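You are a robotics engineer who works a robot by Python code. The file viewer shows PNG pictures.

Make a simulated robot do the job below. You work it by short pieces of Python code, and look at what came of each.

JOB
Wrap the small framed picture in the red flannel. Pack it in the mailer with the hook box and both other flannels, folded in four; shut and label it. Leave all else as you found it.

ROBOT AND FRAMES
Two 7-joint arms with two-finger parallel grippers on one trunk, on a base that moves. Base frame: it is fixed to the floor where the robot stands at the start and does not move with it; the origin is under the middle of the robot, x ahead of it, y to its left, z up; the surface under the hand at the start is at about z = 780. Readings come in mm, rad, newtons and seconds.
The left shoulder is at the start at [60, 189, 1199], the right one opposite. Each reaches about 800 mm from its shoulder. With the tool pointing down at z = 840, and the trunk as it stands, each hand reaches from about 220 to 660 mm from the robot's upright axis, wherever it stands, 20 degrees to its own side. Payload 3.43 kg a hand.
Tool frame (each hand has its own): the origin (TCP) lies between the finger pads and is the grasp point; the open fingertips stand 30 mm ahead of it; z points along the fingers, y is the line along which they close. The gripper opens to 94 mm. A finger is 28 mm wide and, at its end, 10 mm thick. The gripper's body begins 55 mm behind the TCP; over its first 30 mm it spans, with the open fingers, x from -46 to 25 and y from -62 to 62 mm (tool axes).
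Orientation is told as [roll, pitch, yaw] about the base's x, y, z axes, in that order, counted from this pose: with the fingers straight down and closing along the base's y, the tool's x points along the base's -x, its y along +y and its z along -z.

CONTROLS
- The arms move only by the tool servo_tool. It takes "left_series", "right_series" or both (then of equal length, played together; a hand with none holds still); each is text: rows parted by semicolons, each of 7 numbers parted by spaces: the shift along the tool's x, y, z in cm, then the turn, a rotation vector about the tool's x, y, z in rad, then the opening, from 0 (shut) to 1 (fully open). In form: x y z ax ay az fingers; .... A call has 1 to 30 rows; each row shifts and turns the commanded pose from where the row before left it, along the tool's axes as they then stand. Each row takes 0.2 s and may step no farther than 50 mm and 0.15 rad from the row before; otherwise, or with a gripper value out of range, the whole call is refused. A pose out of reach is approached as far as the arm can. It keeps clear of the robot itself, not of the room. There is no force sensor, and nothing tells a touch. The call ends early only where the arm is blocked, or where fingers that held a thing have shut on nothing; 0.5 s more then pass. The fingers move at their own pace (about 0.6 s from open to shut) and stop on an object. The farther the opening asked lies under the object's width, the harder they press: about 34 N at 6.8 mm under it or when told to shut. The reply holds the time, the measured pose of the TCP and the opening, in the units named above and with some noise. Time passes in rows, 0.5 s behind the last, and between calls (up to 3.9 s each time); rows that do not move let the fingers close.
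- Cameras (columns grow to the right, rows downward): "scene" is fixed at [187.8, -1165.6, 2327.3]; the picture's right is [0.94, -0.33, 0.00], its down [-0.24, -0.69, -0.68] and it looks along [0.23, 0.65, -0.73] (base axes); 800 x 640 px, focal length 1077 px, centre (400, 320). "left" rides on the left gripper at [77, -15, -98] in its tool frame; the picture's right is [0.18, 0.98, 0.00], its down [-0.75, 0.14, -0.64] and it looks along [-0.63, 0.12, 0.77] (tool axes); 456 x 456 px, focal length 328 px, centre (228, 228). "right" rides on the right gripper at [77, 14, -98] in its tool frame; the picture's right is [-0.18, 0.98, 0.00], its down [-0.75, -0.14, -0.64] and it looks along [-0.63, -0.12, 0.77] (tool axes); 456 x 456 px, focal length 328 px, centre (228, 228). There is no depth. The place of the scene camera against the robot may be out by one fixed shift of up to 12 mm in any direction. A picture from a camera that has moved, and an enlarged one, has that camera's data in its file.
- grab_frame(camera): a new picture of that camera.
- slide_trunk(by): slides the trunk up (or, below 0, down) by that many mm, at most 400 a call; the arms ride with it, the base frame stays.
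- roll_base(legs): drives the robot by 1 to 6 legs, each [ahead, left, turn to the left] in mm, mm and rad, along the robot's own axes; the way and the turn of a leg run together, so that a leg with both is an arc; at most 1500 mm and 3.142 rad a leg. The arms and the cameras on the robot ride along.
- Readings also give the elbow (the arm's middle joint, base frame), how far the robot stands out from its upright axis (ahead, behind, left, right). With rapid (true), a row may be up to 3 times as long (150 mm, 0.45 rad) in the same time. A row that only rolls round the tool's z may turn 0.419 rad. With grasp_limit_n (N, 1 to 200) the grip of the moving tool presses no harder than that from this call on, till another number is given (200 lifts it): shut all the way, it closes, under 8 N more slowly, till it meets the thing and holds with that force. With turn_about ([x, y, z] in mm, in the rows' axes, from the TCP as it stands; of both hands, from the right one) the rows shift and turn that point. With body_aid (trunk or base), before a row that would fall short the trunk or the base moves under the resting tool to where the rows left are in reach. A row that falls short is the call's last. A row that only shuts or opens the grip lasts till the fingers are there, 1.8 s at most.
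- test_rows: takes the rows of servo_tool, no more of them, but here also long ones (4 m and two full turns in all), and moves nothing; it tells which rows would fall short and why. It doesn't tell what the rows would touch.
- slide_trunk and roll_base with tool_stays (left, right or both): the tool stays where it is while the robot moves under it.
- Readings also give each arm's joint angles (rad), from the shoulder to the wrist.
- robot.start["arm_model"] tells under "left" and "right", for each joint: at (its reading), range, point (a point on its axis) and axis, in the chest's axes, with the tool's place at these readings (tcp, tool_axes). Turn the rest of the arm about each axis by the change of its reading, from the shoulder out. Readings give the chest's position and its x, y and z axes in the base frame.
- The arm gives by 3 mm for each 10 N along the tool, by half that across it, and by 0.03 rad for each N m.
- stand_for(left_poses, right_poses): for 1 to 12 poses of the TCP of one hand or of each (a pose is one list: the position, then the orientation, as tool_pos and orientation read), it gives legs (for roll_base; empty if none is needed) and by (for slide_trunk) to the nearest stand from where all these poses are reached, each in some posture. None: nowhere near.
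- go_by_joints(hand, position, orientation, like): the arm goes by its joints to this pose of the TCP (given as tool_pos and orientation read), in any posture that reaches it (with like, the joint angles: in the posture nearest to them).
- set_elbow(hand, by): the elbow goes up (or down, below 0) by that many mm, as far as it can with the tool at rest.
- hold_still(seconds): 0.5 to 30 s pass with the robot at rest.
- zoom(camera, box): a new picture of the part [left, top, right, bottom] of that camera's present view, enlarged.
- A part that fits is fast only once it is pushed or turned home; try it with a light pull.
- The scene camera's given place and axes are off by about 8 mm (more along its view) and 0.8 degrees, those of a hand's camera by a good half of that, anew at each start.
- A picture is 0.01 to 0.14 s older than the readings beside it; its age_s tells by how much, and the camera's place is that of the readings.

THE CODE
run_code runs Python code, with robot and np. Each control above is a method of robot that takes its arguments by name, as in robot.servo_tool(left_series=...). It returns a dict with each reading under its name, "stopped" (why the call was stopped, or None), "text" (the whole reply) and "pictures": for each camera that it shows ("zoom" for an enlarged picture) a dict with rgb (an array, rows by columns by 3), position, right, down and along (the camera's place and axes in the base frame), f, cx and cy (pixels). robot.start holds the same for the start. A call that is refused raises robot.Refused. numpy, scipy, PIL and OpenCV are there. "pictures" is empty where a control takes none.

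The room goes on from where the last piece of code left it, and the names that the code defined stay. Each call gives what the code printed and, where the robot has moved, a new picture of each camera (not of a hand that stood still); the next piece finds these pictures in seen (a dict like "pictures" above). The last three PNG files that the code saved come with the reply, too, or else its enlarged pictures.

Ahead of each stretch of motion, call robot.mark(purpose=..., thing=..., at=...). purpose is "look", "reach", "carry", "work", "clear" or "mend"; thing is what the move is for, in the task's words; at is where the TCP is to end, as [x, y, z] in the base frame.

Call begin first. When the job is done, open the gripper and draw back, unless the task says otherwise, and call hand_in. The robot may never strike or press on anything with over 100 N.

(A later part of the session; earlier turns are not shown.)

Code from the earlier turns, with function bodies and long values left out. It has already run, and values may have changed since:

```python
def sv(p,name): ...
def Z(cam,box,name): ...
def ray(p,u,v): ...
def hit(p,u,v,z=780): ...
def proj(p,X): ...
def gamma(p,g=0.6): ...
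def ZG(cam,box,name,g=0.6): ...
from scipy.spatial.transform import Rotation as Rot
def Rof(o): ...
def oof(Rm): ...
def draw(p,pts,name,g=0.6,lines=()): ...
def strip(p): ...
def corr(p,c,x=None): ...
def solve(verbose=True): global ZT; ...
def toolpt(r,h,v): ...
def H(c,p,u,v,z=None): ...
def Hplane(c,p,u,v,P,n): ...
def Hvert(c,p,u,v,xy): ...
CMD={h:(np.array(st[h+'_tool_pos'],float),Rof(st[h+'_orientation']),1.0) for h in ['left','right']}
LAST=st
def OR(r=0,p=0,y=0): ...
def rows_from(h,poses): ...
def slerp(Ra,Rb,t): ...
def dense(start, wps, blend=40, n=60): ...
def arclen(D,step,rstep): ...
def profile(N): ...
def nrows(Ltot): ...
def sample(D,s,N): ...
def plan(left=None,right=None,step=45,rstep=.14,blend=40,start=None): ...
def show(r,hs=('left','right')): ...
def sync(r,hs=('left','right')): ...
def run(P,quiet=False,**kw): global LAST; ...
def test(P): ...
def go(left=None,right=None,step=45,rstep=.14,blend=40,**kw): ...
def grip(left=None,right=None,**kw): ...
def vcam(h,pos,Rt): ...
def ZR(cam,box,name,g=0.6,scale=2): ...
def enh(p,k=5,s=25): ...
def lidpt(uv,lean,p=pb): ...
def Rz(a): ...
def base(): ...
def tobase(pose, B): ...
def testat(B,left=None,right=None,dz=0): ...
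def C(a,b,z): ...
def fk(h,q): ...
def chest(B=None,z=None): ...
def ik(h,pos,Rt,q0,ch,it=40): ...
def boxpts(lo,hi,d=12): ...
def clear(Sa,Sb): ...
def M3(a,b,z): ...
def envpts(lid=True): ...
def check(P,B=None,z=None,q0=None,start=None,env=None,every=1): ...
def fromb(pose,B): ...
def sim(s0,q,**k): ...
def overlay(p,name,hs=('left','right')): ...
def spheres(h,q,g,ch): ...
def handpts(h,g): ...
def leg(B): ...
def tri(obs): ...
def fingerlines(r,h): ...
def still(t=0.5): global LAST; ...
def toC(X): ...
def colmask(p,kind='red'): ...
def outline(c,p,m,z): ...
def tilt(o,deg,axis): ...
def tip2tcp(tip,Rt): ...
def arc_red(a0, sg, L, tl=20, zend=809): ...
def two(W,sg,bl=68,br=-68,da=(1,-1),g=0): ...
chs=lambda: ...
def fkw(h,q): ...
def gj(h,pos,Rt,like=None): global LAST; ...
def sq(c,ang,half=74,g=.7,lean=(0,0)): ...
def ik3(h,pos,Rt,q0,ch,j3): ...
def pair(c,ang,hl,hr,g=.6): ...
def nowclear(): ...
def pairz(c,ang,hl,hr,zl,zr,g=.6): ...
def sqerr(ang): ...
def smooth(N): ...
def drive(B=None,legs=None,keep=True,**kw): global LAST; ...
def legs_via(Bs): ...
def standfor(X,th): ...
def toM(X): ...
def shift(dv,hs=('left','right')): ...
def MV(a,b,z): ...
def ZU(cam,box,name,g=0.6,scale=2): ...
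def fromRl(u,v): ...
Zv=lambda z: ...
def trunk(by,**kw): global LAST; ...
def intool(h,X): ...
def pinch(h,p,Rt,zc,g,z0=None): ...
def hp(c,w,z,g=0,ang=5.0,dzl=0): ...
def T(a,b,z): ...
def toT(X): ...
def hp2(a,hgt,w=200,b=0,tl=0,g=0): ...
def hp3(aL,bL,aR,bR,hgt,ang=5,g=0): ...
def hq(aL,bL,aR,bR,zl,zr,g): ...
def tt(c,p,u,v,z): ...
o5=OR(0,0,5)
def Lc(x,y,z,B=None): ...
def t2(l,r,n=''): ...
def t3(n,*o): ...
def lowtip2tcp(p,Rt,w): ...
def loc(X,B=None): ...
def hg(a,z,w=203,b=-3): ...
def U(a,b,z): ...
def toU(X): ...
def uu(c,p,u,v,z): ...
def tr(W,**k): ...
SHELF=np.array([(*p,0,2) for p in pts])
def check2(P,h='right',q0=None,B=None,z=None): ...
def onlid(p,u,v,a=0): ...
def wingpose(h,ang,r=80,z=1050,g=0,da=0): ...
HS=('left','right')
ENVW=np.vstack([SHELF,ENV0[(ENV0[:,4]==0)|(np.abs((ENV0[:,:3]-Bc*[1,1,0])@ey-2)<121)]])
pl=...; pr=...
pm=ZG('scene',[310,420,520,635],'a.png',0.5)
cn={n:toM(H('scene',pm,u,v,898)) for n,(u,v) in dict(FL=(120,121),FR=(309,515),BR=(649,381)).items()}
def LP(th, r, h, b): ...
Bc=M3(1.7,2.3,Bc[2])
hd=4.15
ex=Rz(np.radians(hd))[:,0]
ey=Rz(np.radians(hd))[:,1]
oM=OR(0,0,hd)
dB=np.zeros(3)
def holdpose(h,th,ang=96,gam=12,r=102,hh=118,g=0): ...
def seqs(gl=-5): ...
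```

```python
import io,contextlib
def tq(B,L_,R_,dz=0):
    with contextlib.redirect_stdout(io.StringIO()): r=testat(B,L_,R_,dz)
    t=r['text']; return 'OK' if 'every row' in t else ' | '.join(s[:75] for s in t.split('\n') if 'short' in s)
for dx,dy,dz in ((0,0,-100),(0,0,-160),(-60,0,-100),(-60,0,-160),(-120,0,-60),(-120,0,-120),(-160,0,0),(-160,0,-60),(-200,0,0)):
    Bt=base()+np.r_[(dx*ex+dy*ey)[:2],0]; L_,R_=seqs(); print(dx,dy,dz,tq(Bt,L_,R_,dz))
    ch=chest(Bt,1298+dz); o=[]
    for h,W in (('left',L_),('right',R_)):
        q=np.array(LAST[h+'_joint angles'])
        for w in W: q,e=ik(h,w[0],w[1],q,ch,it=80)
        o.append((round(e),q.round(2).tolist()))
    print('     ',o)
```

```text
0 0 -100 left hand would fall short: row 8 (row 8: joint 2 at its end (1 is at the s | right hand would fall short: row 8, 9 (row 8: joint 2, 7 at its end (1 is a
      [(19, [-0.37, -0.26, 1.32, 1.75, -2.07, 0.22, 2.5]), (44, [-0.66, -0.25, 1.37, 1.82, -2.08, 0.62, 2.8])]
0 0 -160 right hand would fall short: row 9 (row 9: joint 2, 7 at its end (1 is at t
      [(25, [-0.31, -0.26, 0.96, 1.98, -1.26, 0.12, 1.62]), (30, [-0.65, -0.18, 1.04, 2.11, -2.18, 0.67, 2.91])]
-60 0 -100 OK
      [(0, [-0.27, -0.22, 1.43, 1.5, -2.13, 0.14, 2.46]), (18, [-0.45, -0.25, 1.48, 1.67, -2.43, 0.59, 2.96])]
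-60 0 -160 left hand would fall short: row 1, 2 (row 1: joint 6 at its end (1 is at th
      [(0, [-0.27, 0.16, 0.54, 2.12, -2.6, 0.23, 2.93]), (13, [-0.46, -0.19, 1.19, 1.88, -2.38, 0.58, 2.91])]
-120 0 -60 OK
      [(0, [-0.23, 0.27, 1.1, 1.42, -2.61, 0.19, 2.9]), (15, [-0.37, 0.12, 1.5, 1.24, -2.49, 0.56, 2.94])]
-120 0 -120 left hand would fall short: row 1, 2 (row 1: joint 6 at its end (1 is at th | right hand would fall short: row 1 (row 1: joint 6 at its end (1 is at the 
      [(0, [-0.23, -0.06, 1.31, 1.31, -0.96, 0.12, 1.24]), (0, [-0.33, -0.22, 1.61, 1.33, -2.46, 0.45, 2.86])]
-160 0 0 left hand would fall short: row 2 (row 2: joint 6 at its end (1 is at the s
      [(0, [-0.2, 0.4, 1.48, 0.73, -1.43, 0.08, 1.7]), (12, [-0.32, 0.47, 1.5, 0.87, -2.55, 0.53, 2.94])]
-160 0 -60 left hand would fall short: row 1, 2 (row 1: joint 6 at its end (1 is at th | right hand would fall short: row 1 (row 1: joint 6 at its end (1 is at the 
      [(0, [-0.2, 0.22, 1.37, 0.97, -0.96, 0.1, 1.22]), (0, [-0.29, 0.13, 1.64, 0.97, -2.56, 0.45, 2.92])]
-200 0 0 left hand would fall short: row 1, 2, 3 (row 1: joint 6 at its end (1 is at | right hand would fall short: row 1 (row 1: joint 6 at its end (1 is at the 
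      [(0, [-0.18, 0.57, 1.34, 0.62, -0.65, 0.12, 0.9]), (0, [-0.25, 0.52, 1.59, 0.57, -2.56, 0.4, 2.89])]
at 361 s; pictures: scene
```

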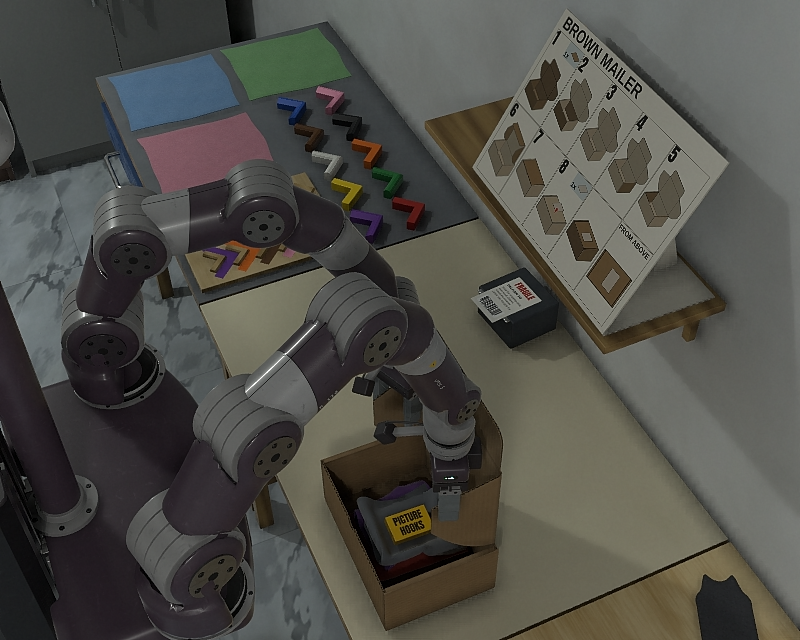

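```python
def pinpose(h,th,tl,ang=96,r=95,hh=118,g=0):
    return holdpose(h,th,ang=ang,gam=tl-th,r=r,hh=hh,g=g)
def flappose(th,phi,d=None,b=65,off=2.0,g=0):
    al=np.radians(th+phi); C=LP(th,0,183,b); e=-np.sin(al)*ex+np.cos(al)*np.array([0,0,1.]); n=np.cos(al)*ex+np.sin(al)*np.array([0,0,1.])
    if th+phi<=90: d=d or np.interp(th+phi,[30,90],[58,66]); tip=C+d*e+off*n+14*ex
    else: d=d or np.interp(th+phi,[90,140],[38,54]); tip=C+d*e+off*n-14*ex
    return tip+Zv(30),oM,g
def lidpose(th,hh=145,b=-70,off=2.0,g=0):
    return LP(th,-off,hh,b)+14*ex+Zv(30),oM,g
Rprop=tilt(oM,35,ex); print(Rprop[:,2])
prop=(tip2tcp(M3(-174,-114,919),Rprop),Rprop,0)
Ls=[CMD['left']]+[pinpose('left',t,t/2) for t in (0,10,20,30)]+[flappose(30,0),flappose(33,30),flappose(33,57),flappose(33,80),flappose(33,108)]+[flappose(t,108) for t in (45,60,73)]
Rs=[CMD['right']]+[pinpose('right',t,t/2) for t in (0,10,20,30)]+[prop]+[lidpose(t) for t in (33,45,60,73,90)]
for dx,dz in ((0,0),(-80,0),(-120,0),(-80,-50),(-50,-80),(0,-100)):
    Bt=base()+np.r_[(dx*ex)[:2],0]; ch=chest(Bt,1298+dz); print(dx,dz)
    for h,W in (('left',Ls),('right',Rs)):
        q=np.array(LAST[h+'_joint angles']); o=[]; prev=W[0]
        for w in W:
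            for t in (.33,.66,1): q,e=ik(h,prev[0]+(w[0]-prev[0])*t,Rot.from_rotvec(Rot.from_matrix(w[1]@prev[1].T).as_rotvec()*t).as_matrix()@prev[1],q,ch,it=60)
            prev=w; o.append(f"{q[4]:.1f}/{q[5]:.2f}"+('!' if e>2 else ''))
        print('   ',' '.join(o))
```

```text
[-0.   0.6 -0.8]
0 0
    0.0/0.56 -0.0/0.49 -0.0/0.28 -0.2/0.09 -0.5/0.08 0.0/0.59 0.0/0.44 0.0/0.34 0.0/0.28 0.0/0.24 0.0/0.11 0.0/-0.01 -0.0/-0.09
    0.0/0.44 0.0/0.36 -0.1/0.13 -0.6/0.06 -0.7/0.08 -1.6/-0.60 -2.3/-0.13! -2.3/-0.11! -2.3/-0.09! -2.3/-0.07! -2.6/-0.02!
-80 0
    -0.0/0.77 -0.0/0.69 -0.0/0.47 -0.1/0.25 -0.3/0.08 0.0/0.80 0.0/0.65 0.0/0.56 0.0/0.51 0.0/0.48 0.0/0.37 0.0/0.25 0.0/0.19
    0.0/0.67 0.0/0.59 -0.0/0.35 -0.2/0.12 -0.6/0.06 -1.8/-0.63 -2.7/-0.38! -2.7/-0.41! -2.7/-0.45! -2.7/-0.46! -2.7/-0.19!
-120 0
    -0.0/0.90 -0.0/0.81 -0.0/0.58 -0.0/0.36 -0.1/0.15 0.0/0.95 0.0/0.81 0.0/0.72 0.0/0.67 0.0/0.65 0.0/0.54 0.0/0.44 0.0/0.38
    0.0/0.81 0.0/0.71 -0.0/0.47 -0.1/0.23 -0.5/0.06 -2.1/-0.74 -2.8/-0.55! -2.8/-0.59! -2.8/-0.63! -2.8/-0.52! -2.8/-0.42!
-80 -50
    -0.0/0.86 -0.0/0.78 -0.0/0.56 -0.0/0.35 -0.2/0.14 0.0/0.96 0.0/0.82 0.0/0.73 0.0/0.67 0.0/0.63 0.0/0.52 0.0/0.40 0.0/0.32
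    0.0/0.77 0.0/0.68 -0.0/0.45 -0.1/0.22 -0.6/0.06 1.2/0.64 0.0/0.80 0.0/0.69 0.0/0.55 0.0/0.46 0.0/0.37
-50 -80
    -0.0/0.84 -0.0/0.77 -0.0/0.56 -0.0/0.35 -0.2/0.14 0.0/0.67! 0.0/0.84 0.0/0.75 0.0/0.69 0.0/0.64 0.0/0.52 0.0/0.39 0.0/0.29
    0.0/0.75 0.0/0.67 -0.0/0.45 -0.1/0.21 -0.6/0.07 -1.8/-0.63 -2.7/-0.45! -2.7/-0.49! -2.7/-0.52! -2.7/-0.54! -2.7/-0.20!
0 -100
    -0.0/0.79 -0.0/0.73 -0.0/0.52 -0.1/0.31 -0.3/0.13 0.0/0.92 0.0/0.79 0.0/0.69 0.0/0.62 0.0/0.56 0.0/0.43 0.0/0.28 0.0/0.17
    0.0/0.69 0.0/0.62 -0.0/0.39 -0.2/0.17 -0.7/0.08 -1.7/-0.61 -2.7/-0.37! -2.7/-0.40! -2.7/-0.44! -2.7/-0.22! -2.7/-0.15!
at 361 s; pictures: none, as the robot has not moved
```

```python
def pinpose(h,th,tl,ang=96,r=99,hh=116,g=0):
    return holdpose(h,th,ang=ang,gam=tl-th,r=r,hh=hh,g=g)
def lerp(p,q,t): return (p[0]+(q[0]-p[0])*t,Rot.from_rotvec(Rot.from_matrix(q[1]@p[1].T).as_rotvec()*t).as_matrix()@p[1],p[2]+(q[2]-p[2])*t)
Bt=base()+np.r_[(-120*ex)[:2],0]
A={h:[pinpose(h,0,0,g=.17)]+[pinpose(h,t,t/3) for t in np.linspace(0,30,7)] for h in HS}
Rprop=tilt(oM,35,ex)
ret=(A['right'][-1][0]+A['right'][-1][1]@[32,0,-12],A['right'][-1][1],.2)
print(tq(Bt,A['left']+[A['left'][-1]]*3,A['right']+[ret,lerp(ret,prop,.5),prop]))
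P={h:[lerp(CMD[h],A[h][0],t) for t in (.2,.45,.7,.9,1)] for h in HS}
check(P,env=ENVW)
robot.mark(purpose='work',thing='mailer lid (tip it with the wings held in)',at=A['right'][-1][0].tolist())
r=run(P)
r=drive(legs=[[-120,0,0]],tool_stays='both')
pl=ZU('left',[0,0,456,456],'b.png',0.55)
pr=ZU('right',[0,0,456,456],'c.png',0.55)
pm=ZG('scene',[310,420,520,635],'a.png',0.5)
```

```text
OK
5 rows {'arms': (58, 0, 'cam', 'cam'), 'envleft': (20, 0, 'body', 'lid'), 'lowleft': (1098, 4, 'body'), 'envright': (22, 0, 'body', 'lid'), 'lowright': (1098, 4, 'body')}
left [ 505.6 -139.7 1041.8] [-0.1  0.  10.1] w 35.5 err [ 1.   1.6 -1.2] j [-0.2, 0.34, 0.85, 1.48, 0.0, 0.46, 0.29]
right [ 521.  -358.  1042.9] [ 0.  -0.1 -1.8] w 35.7 err [ 0.5  1.5 -0.1] j [-0.23, 0.62, 0.33, 1.85, -0.0, 0.34, 0.36]
t 363.0 stopped None base [95.8, -292.0, 0.089] chest z 1297.9
left [ 502.4 -138.9 1042.5] [ 0.2  0.  10.1] w 16.3 err [-2.2  2.4 -0.5] j [-0.16, 0.75, 0.58, 1.04, -0.01, 0.77, 0.25]
right [ 518.5 -358.  1042.8] [ 0.2  0.1 -1.7] w 16.1 err [-2.   1.5 -0.2] j [-0.17, 0.93, 0.16, 1.37, 0.0, 0.68, 0.29]
t 366.1 stopped None base [-22.9, -302.9, 0.089] chest z 1297.9
at 366 s; pictures: scene, right, left, b.png, c.png, a.png
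```

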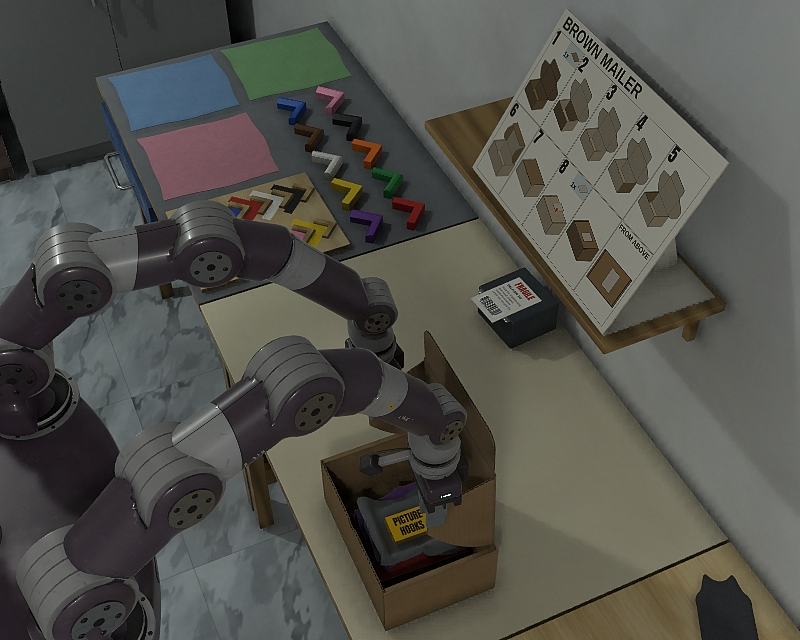

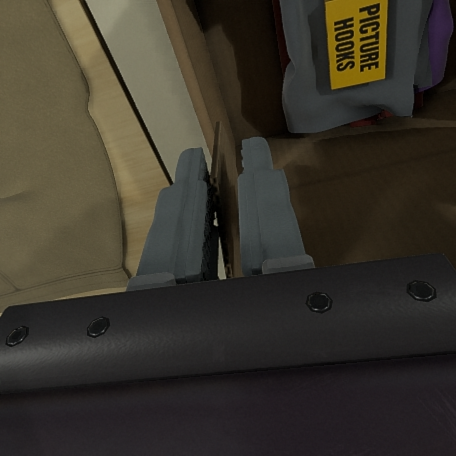

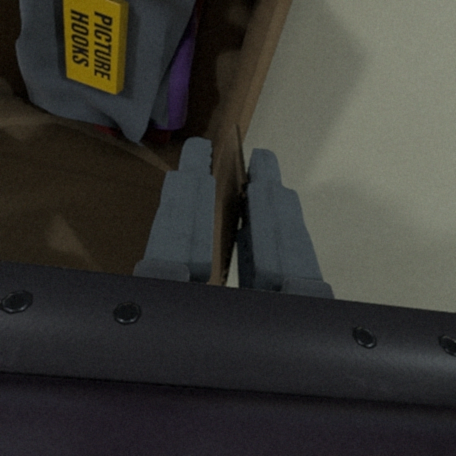

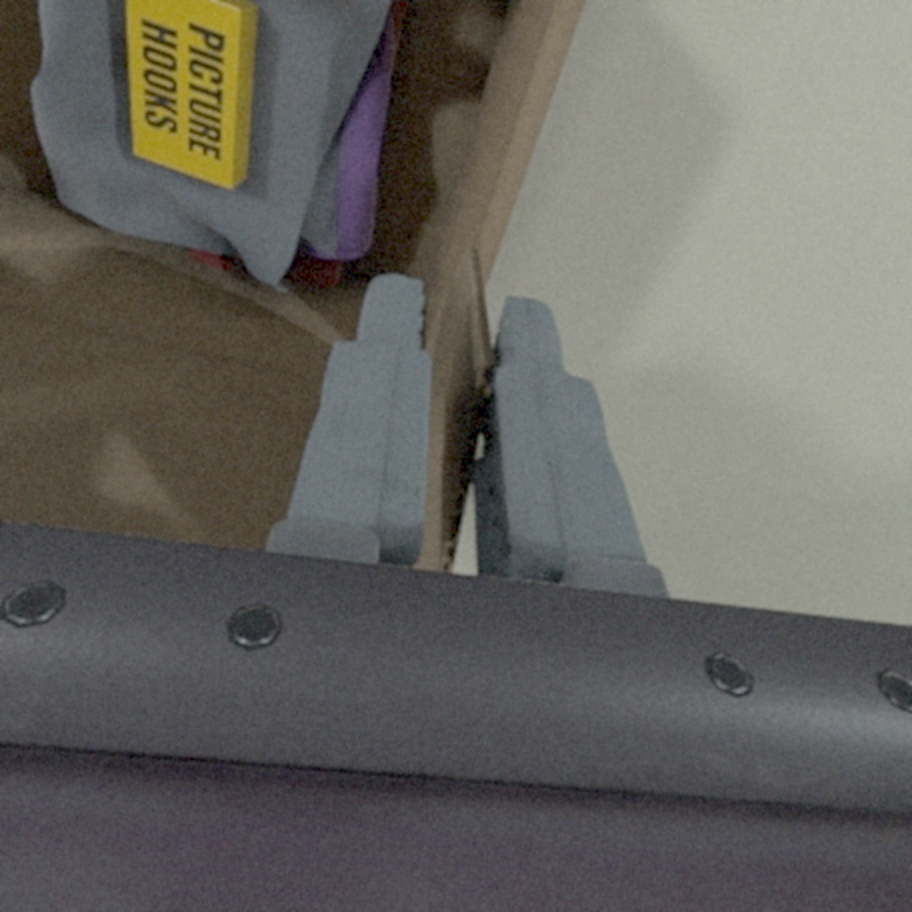

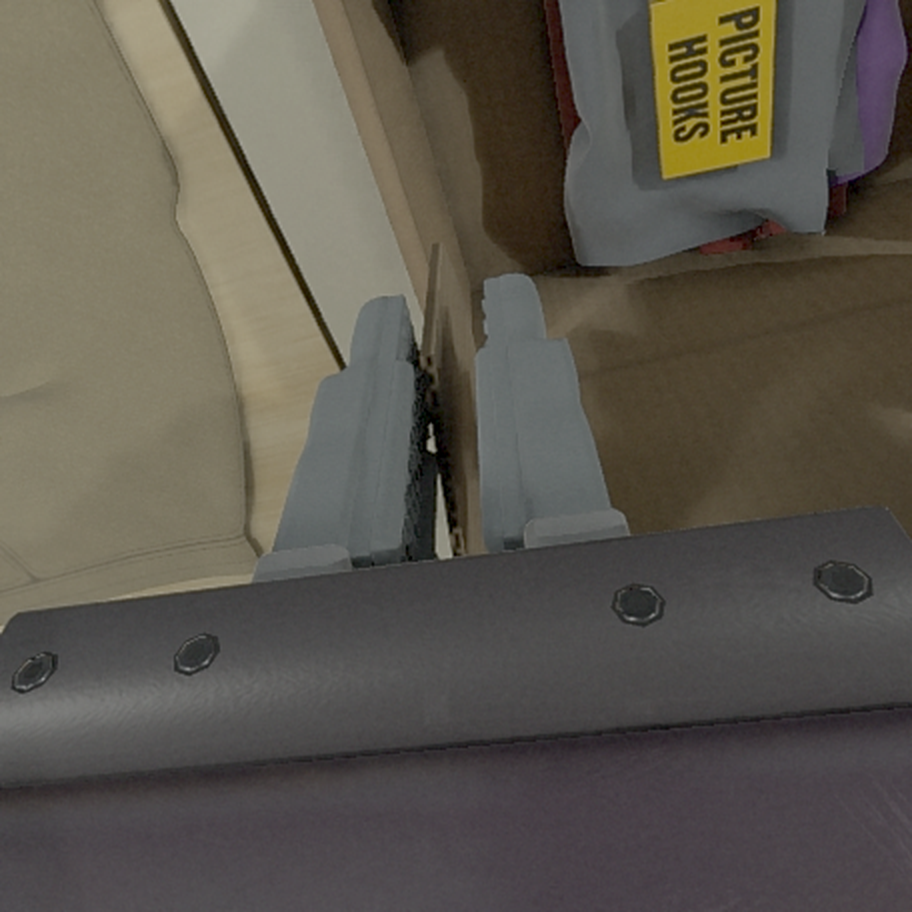

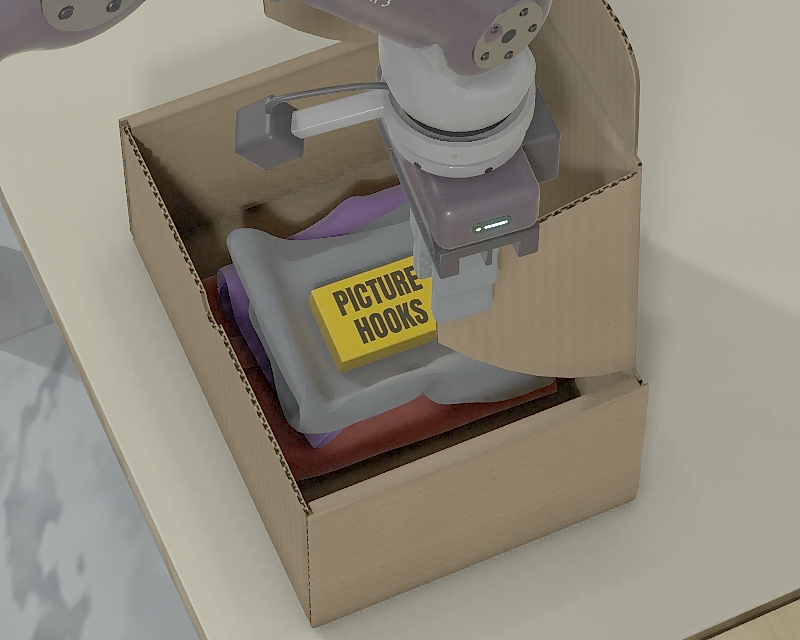

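```python
sync(LAST,HS)
print(toM(H('scene',pm,640,164,1079)),[toM(toolpt(LAST,h,[0,0,30])).round(1) for h in HS])
def pin2(h,th,tl,g=0):
    p,Rt,g=pinpose(h,th,tl,ang=96.5,r=95.5,hh=121,g=g); return p+(1.2*ey),Rt,g
print([toM(pin2(h,3.3,0)[0]).round(1) for h in HS],[toM(CMD[h][0]).round(1) for h in HS])
P={h:[pin2(h,3.3,0,.17),pin2(h,3.3,0,0)]+[pin2(h,t,(t-3.3)*12/26.7) for t in (5,8,12,16,20,24,27,29,30)] for h in HS}
check(P,env=SHELF); r=test(P)
if 'every row' in r['text']:
    r=run(P,grasp_limit_n=7)
    pl=ZU('left',[0,0,456,456],'b.png',0.55)
    pr=ZU('right',[0,0,456,456],'c.png',0.55)
    pm=ZG('scene',[300,380,520,635],'a.png',0.5)
```

```text
[ -10.8 -119.6 1079. ] [array([-100.5,  111.3, 1012.5]), array([-100.3, -108.4, 1012.8])]
[array([-101.7,  109.6, 1042.3]), array([-101.7, -108.7, 1042.3])] [array([-100.5,  111.2, 1042.5]), array([-100.3, -108.5, 1042.8])]
11 rows {'arms': (117, 0, 'wrist', 'wrist'), 'envleft': (231, 1, 'body', 'other'), 'lowleft': (1030, 10, 'body'), 'envright': (235, 1, 'body', 'other'), 'lowright': (1030, 10, 'body')}
11 rows: every row is in reach
left [ 453.9 -142.6  984.6] [ -3.3 -11.7  10.5] w 7.0 err [-0.2  0.5  0.9] j [-0.17, 0.58, 0.86, 1.27, 0.02, 0.22, 0.24]
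right [ 469.5 -362.9  984.2] [  3.3 -11.6  -2.2] w 6.8 err [-0.5 -0.4  0.5] j [-0.2, 0.82, 0.38, 1.64, -0.11, 0.1, 0.43]
t 369.0 stopped None base [-22.7, -302.9, 0.091] chest z 1297.8
at 369 s; pictures: scene, right, left, b.png, c.png, a.png
```

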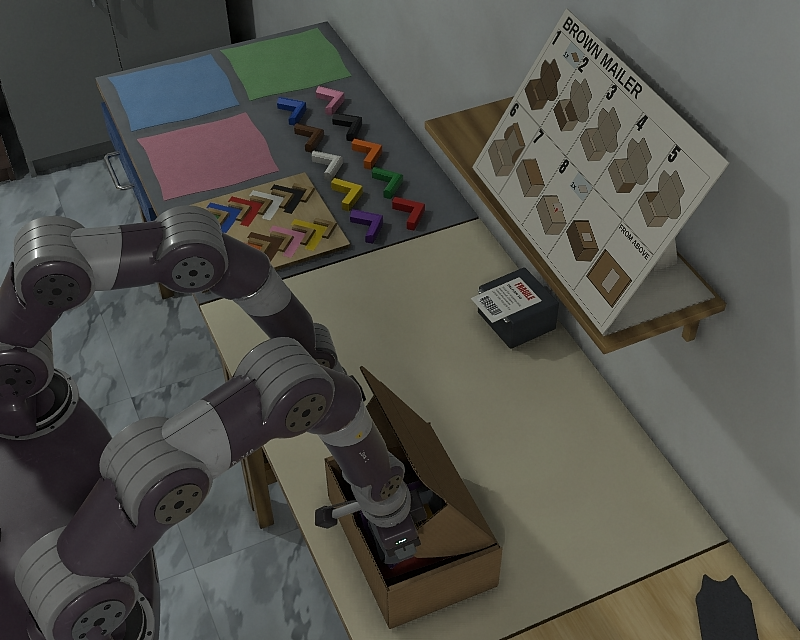

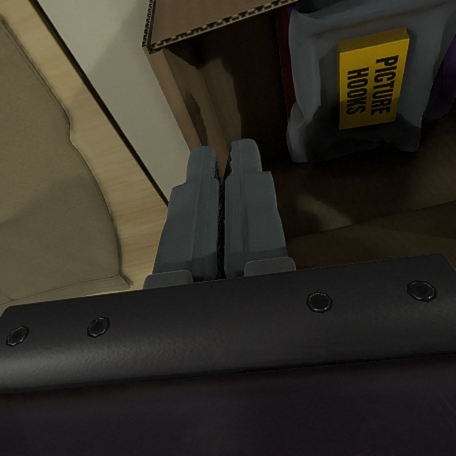

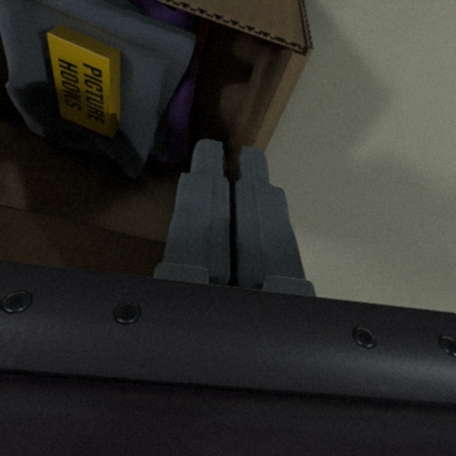

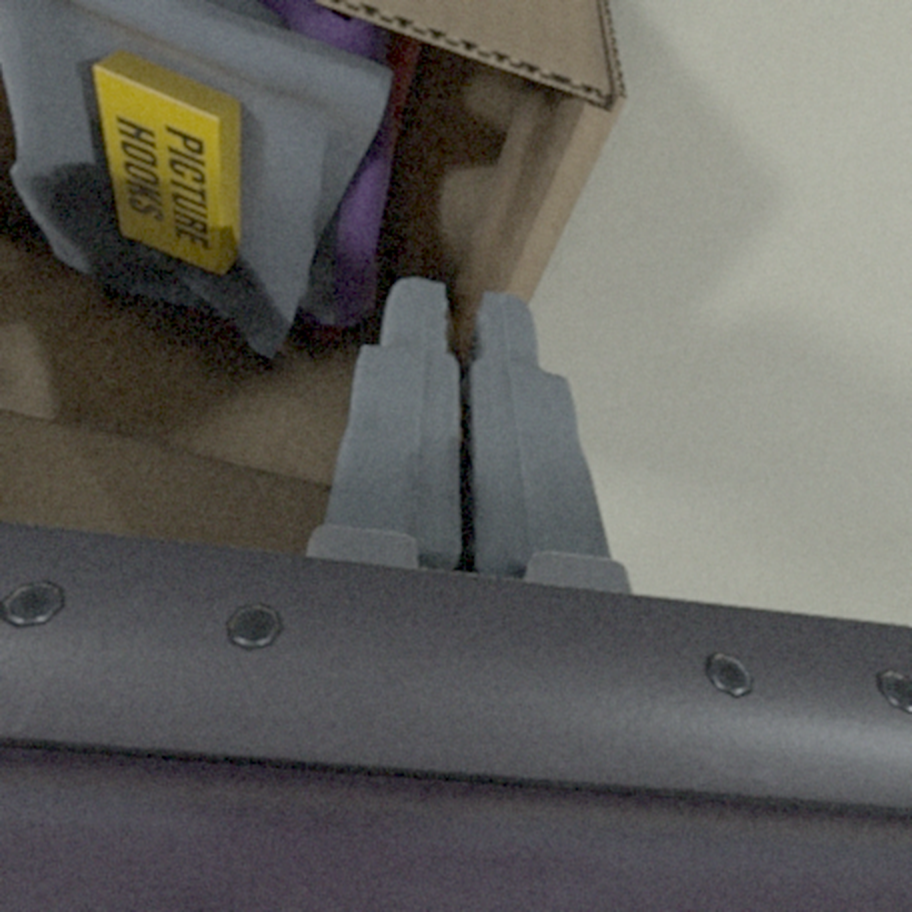

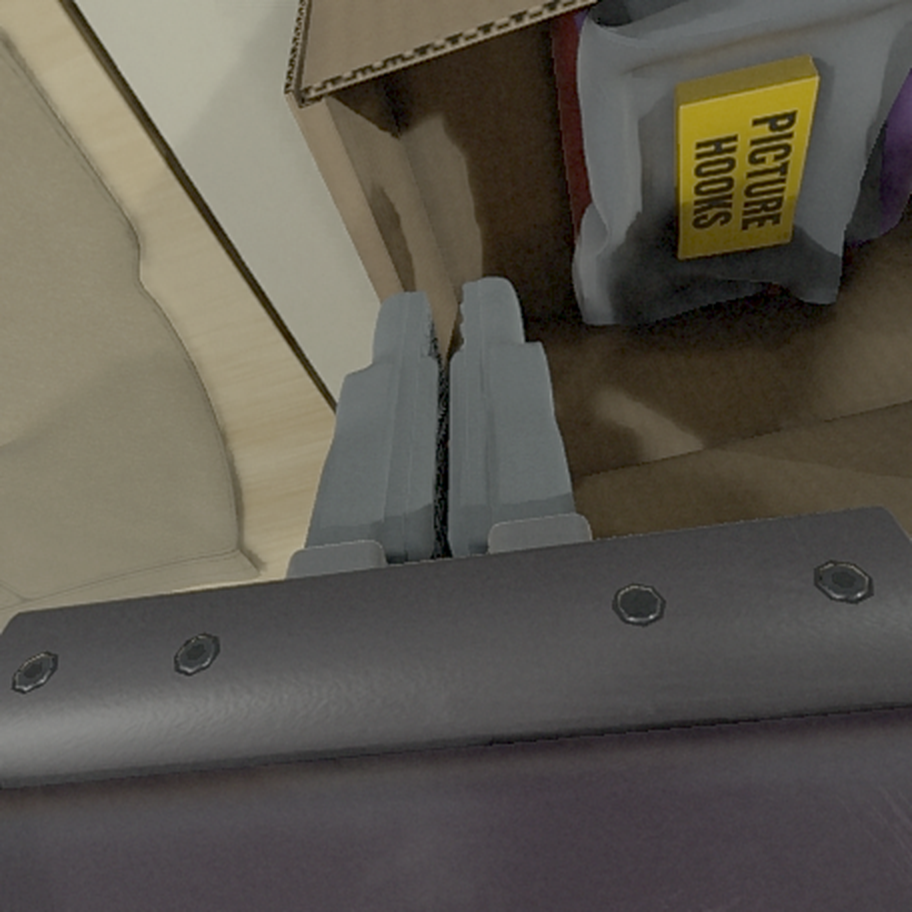

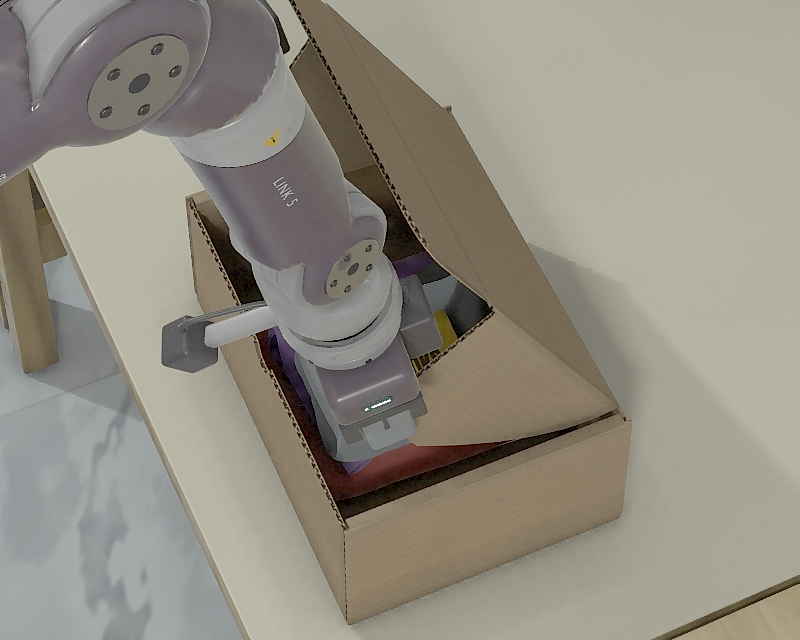

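```python
cn={n:toM(H('scene',pm,u,v,898)) for n,(u,v) in dict(FL=(187,198),FR=(345,527),BR=(631,420),BL=(450,107)).items()}
for n in cn: print(n,cn[n].round(1))
X=toM(Hplane('scene',pm,494,311,M3(0,-120,0),ey)); print('lid corner',X)
print('R cam FR corner',toM(H('right',pr,288,97,898)),'L cam FL',toM(H('left',pl,626,97,898)))
p2=ZG('scene',[400,490,510,590],'a.png',0.45)
p3=ZG('scene',[320,355,450,485],'b.png',0.45)
```

```text
FL [-183.5  133.9  898. ]
FR [-183.8 -129.5  898. ]
BR [   5.3 -133.1  898. ]
BL [  5.9 132.6 898. ]
lid corner [ -85.9 -120.  1052.5]
R cam FR corner [-183.  -133.1  898. ] L cam FL [-184.4  135.6  898. ]
at 369 s; pictures: a.png, b.png
```

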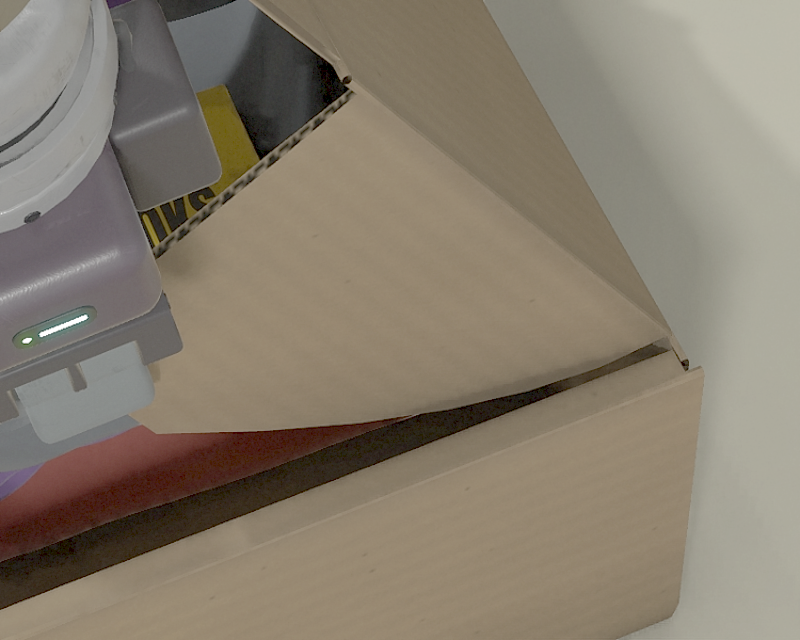

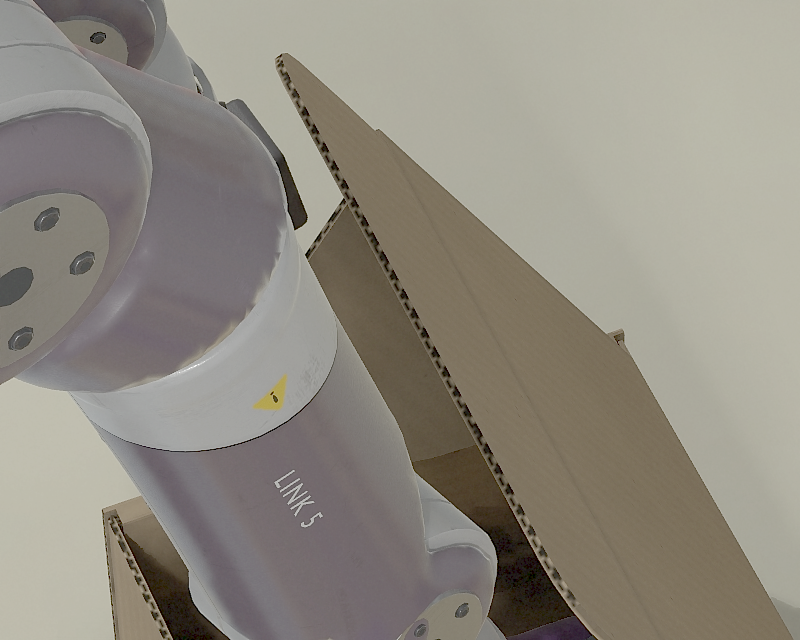

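```python
Bc=M3(5.0,0.3,Bc[2])
th=30.3; t=np.radians(th); eh=-np.sin(t)*ex+np.cos(t)*np.array([0,0,1.]); er=-np.cos(t)*ex-np.sin(t)*np.array([0,0,1.])
for wa in (6.5,):
    wd=np.cos(np.radians(wa))*er+np.sin(np.radians(wa))*ey; n=np.cross(eh,wd); O=M3(0,-122,897)
    for u,v in ((665,338),(620,355),(560,378),(480,400),(420,413),(340,425),(240,433),(157,433),(352,90)):
        X=Hplane('scene',p2,u,v,O,n); print(toM(X).round(1),'r,h',round((X-O)@wd),round((X-O)@eh))
print('wall inner edge',[toM(H('scene',p2,u,v,896)).round(1) for u,v in ((560,392),(400,452),(200,530))],'outer',[toM(H('scene',p2,u,v,896)).round(1) for u,v in ((560,425),(400,487))])
```

```text
[  -3.2 -121.6  895.9] r,h 3 1
[ -14.6 -120.4  893.9] r,h 14 5
[ -29.8 -118.7  891.1] r,h 29 10
[ -50.4 -116.7  891.7] r,h 46 21
[ -65.8 -115.4  894. ] r,h 59 31
[ -86.3 -113.7  899.7] r,h 74 46
[-111.9 -111.8  910.3] r,h 90 68
[-132.9 -110.4  922.2] r,h 103 89
[ -91.7 -122.1 1055. ] r,h -1 183
wall inner edge [array([ -33.2, -124.8,  896. ]), array([ -75.4, -124.1,  896. ]), array([-127.7, -123.9,  896. ])] outer [array([ -37.2, -132.9,  896. ]), array([ -79.5, -132.6,  896. ])]
at 369 s; pictures: none, as the robot has not moved
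```

```python
def flappose(th,phi,d=None,b=60,off=2.0,tl=0,g=0):
    al=np.radians(th+phi); C=LP(th,0,183,b); e=-np.sin(al)*ex+np.cos(al)*np.array([0,0,1.]); n=np.cos(al)*ex+np.sin(al)*np.array([0,0,1.])
    Rt=tilt(oM,-tl,ey); rel=th+phi-tl
    if rel<=90: d=d or np.interp(rel,[20,90],[58,66]); return C+d*e+off*n-Rt@[14,0,30],Rt,g
    d=d or np.interp(rel,[90,140],[38,54]); return C+d*e+off*n-Rt@[-14,0,30],Rt,g
Rf=tilt(oM,-25,ey); Rprop=tilt(Rf,-22,Rf[:,0]); print(Rprop[:,2])
def proppose(th,back=0): return LP(th,106,141,-121.5)-Rprop@[-14-back,0,15],Rprop,0
# pinch poses relative to the present grip (the box slid 5 mm)
def pin3(h,th,tl,g=0):
    tip=toolpt(LAST0,h,[0,0,30]); O=M3(0,0,897); R1=Rot.from_rotvec(-ey*np.radians(th-30.3)).as_matrix()
    Rt=tilt(CM0[h][1],-(tl-12),ey); tip0=CM0[h][0]+CM0[h][1][:,2]*30
    return tip2tcp(O+R1@(tip0-O),Rt),Rt,g
LAST0=LAST; CM0=dict(CMD)
pR=pin3('right',38,15); pLf=pin3('left',38,15)
up=(pR[0]+pR[1]@[30,0,-18],tilt(pR[1],8,ey),.2)
side=(proppose(38,18)[0]+[0,0,8],tilt(tilt(oM,-10,ey),22,ex),0)
Rs=[CMD['right'],pR,up,side,proppose(38,8),proppose(38),side,lidpose(38),lidpose(55),lidpose(73),lidpose(90)]
Ls=[CMD['left'],pLf,(M3(-215,112,1040),tilt(oM,-10,ey),.1),(M3(-205,90,1165),tilt(oM,-20,ey),0),(M3(-125,60,1160),tilt(oM,-20,ey),0),flappose(38,0,tl=18),flappose(38,50,tl=12),flappose(38,108,tl=5),flappose(55,108,tl=0),flappose(73,108)]
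for dz in (0,-80):
    ch=chest(z=1298+dz); print(dz,tq(base(),Ls+[Ls[-1]],Rs,dz))
    for h,W in (('left',Ls),('right',Rs)):
        q=np.array(LAST[h+'_joint angles']); o=[]; prev=W[0]
        for w in W:
            for t in (.2,.4,.6,.8,1): p_=lerp(prev,w,t); q,e=ik(h,p_[0],p_[1],q,ch,it=60)
            prev=w; o.append(f"{q[4]:.1f}/{q[5]:.2f}"+('!' if e>2 else ''))
        print('   ',' '.join(o))
```

```text
[ 0.4  0.4 -0.8]
0 OK
    0.0/0.22 -0.1/0.09 -0.1/0.24 -0.3/0.36 -0.2/0.49 -0.2/0.41 -0.2/0.41 -0.0/0.50 0.0/0.50 0.0/0.42
    -0.1/0.09 -0.5/0.05 0.1/0.04 1.8/0.39 2.3/0.53 2.3/0.51 1.8/0.39 0.0/0.82 0.0/0.66 0.0/0.53 0.0/0.46
-80 OK
    0.0/0.36 -0.0/0.22 -0.1/0.43 -0.2/0.59 -0.2/0.69 -0.2/0.60 -0.1/0.59 -0.0/0.65 0.0/0.63 0.0/0.51
    -0.0/0.24 -0.2/0.10 0.0/0.24 1.2/0.41 1.7/0.39 1.6/0.39 1.2/0.41 0.0/0.95! 0.0/0.79 0.0/0.65 0.0/0.56
at 369 s; pictures: scene
```

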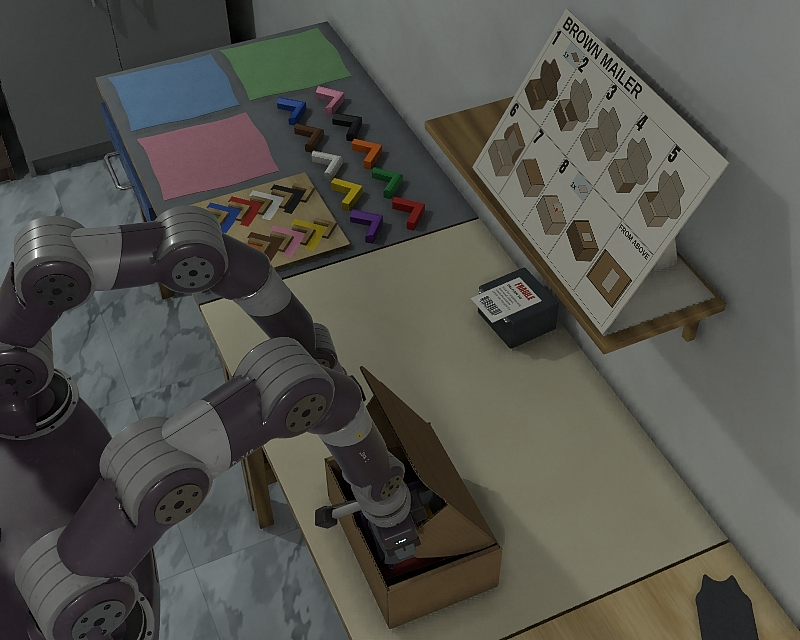

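```python
def lidenv(th,phi,wings=True):
    pts=[LP(th,0,hh,b) for hh in np.arange(0,184,8) for b in np.arange(-120,121,8)]
    al=np.radians(th+phi); e=-np.sin(al)*ex+np.cos(al)*np.array([0,0,1.])
    pts+=[LP(th,0,183,b)+d*e for d in np.arange(4,77,6) for b in np.arange(-117,118,6) if abs(b)<117-max(0,d-55)]
    if wings: pts+=[LP(th,r_,hh,b) for b in (-122,122) for r_ in np.arange(4,107,6) for hh in np.arange(82,182-0.377*r_,6)]
    L_=np.array([(*p,0,1) for p in pts])
    Wl=np.array([(*M3(a,b,z),0,0) for z in np.arange(790,899,12) for a,b in [(a,s*130) for a in np.arange(-188,1,8) for s in (-1,1)]+[(a,b) for a in (-186,0) for b in np.arange(-130,131,8)]])
    return np.vstack([Wl,L_])
r=trunk(-75,tool_stays='both')
print([toM(toolpt(LAST,h,[0,0,30])).round(1) for h in HS],[toM(toolpt(LAST0,h,[0,0,30])).round(1) for h in HS])
P={h:[pin3(h,t,tl) for t,tl in ((32,13),(35,14.5),(37,15.5),(38,16))] for h in HS}
r=run(P,quiet=True)
p_,R_,_=CMD['left']; r=run({'left':[(p_+6*ey,R_,.26)]})
pl=ZU('left',[0,0,456,456],'b.png',0.5)
pm=ZG('scene',[300,380,520,635],'a.png',0.5)
```

```text
left [ 454.2 -143.   984.3] [ -3.3 -11.6  10.5] w 7.0 err [0.1 0.1 0.6] j [-0.17, 0.37, 0.87, 1.34, 0.01, 0.36, 0.25]
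right [ 469.2 -362.5  984.1] [  3.1 -11.9  -2.2] w 6.8 err [-0.8  0.   0.4] j [-0.2, 0.6, 0.4, 1.69, -0.07, 0.23, 0.39]
t 371.2 stopped None base [-22.7, -302.9, 0.089] chest z 1227.5
[array([-147.7,  109.2,  955. ]), array([-148.5, -108.8,  954.8])] [array([-147.9,  109.6,  955.3]), array([-148.3, -109.1,  954.9])]
left [ 445.2 -138.   963.4] [ -3.6 -15.9  10.7] w 24.1 err [-0.1 -0.2  0.6] j [-0.17, 0.35, 0.94, 1.38, -0.06, 0.18, 0.31]
t 373.0 stopped None base [-22.7, -302.9, 0.089] chest z 1227.6
at 373 s; pictures: scene, right, left, b.png, a.png
```

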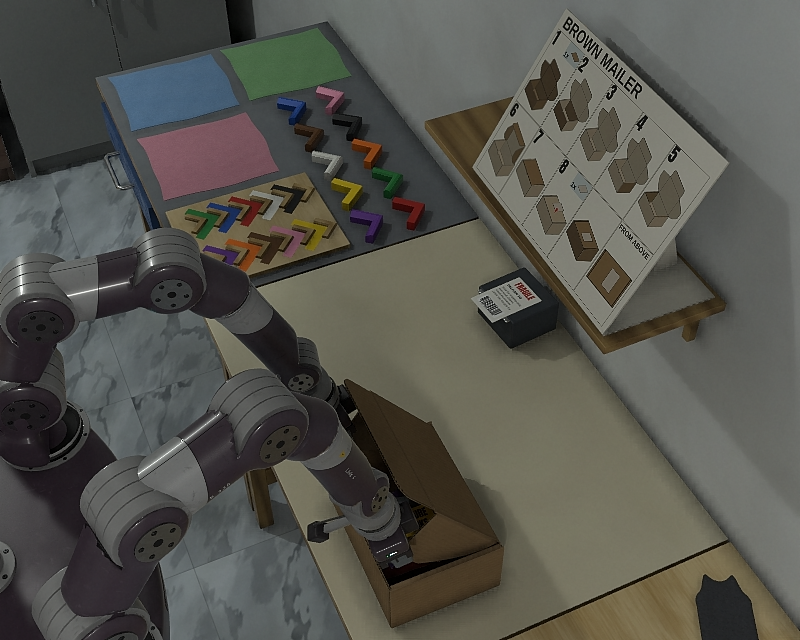

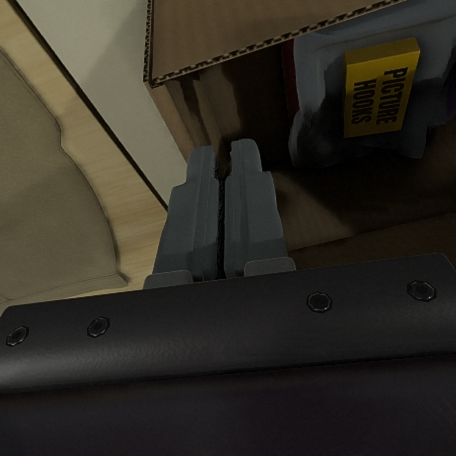

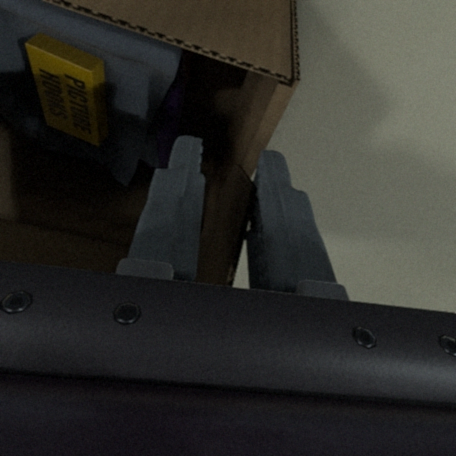

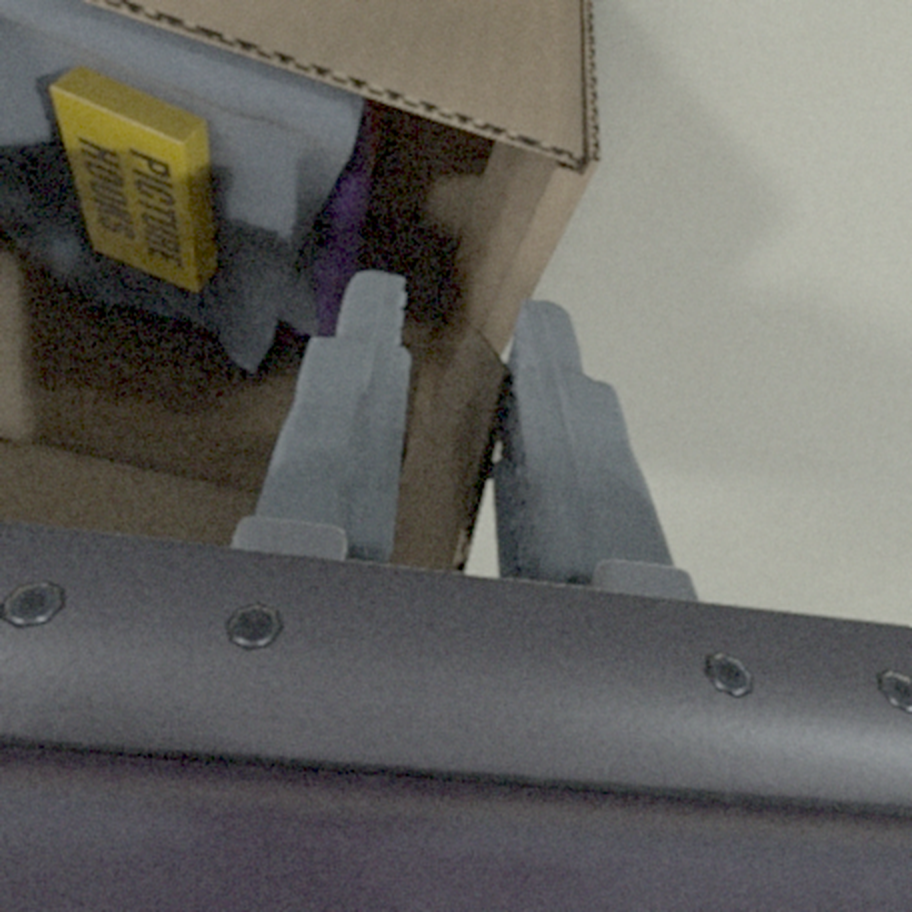

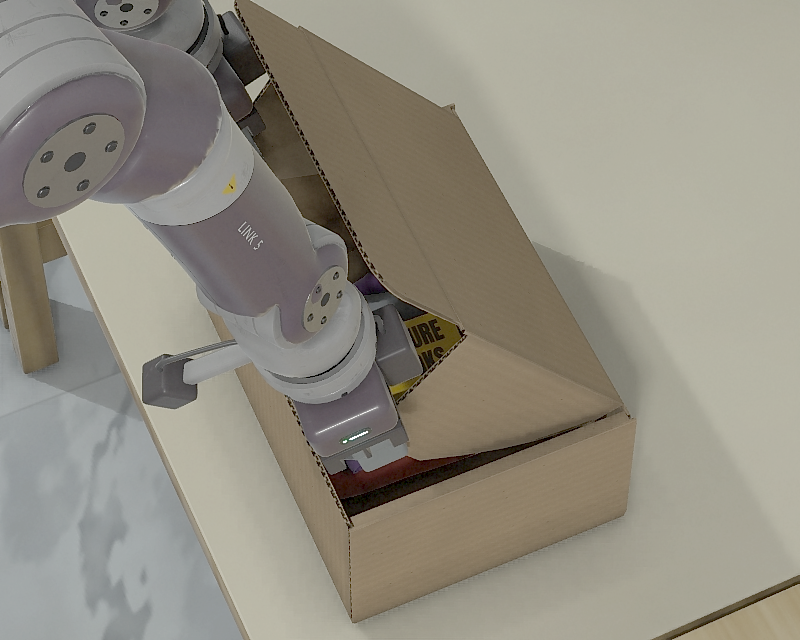

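```python
import inspect
from PIL import Image
fs=robot.grab_frame(camera='scene')['pictures']['scene']
fl=robot.grab_frame(camera='left')['pictures']['left']
fr=robot.grab_frame(camera='right')['pictures']['right']
Image.fromarray(fs['rgb']).save('s.png')
Image.fromarray(np.hstack([fl['rgb'],fr['rgb']])).resize((1824,912),Image.LANCZOS).save('h.png')
Image.fromarray(pm['rgb']).save('pm.png')
print(pm['rgb'].shape, pm['f'],pm['cx'],pm['cy'])
```

```text
(640, 800, 3) 2703.8 374.9 -150.6
at 373 s; pictures: s.png, h.png, pm.png
```

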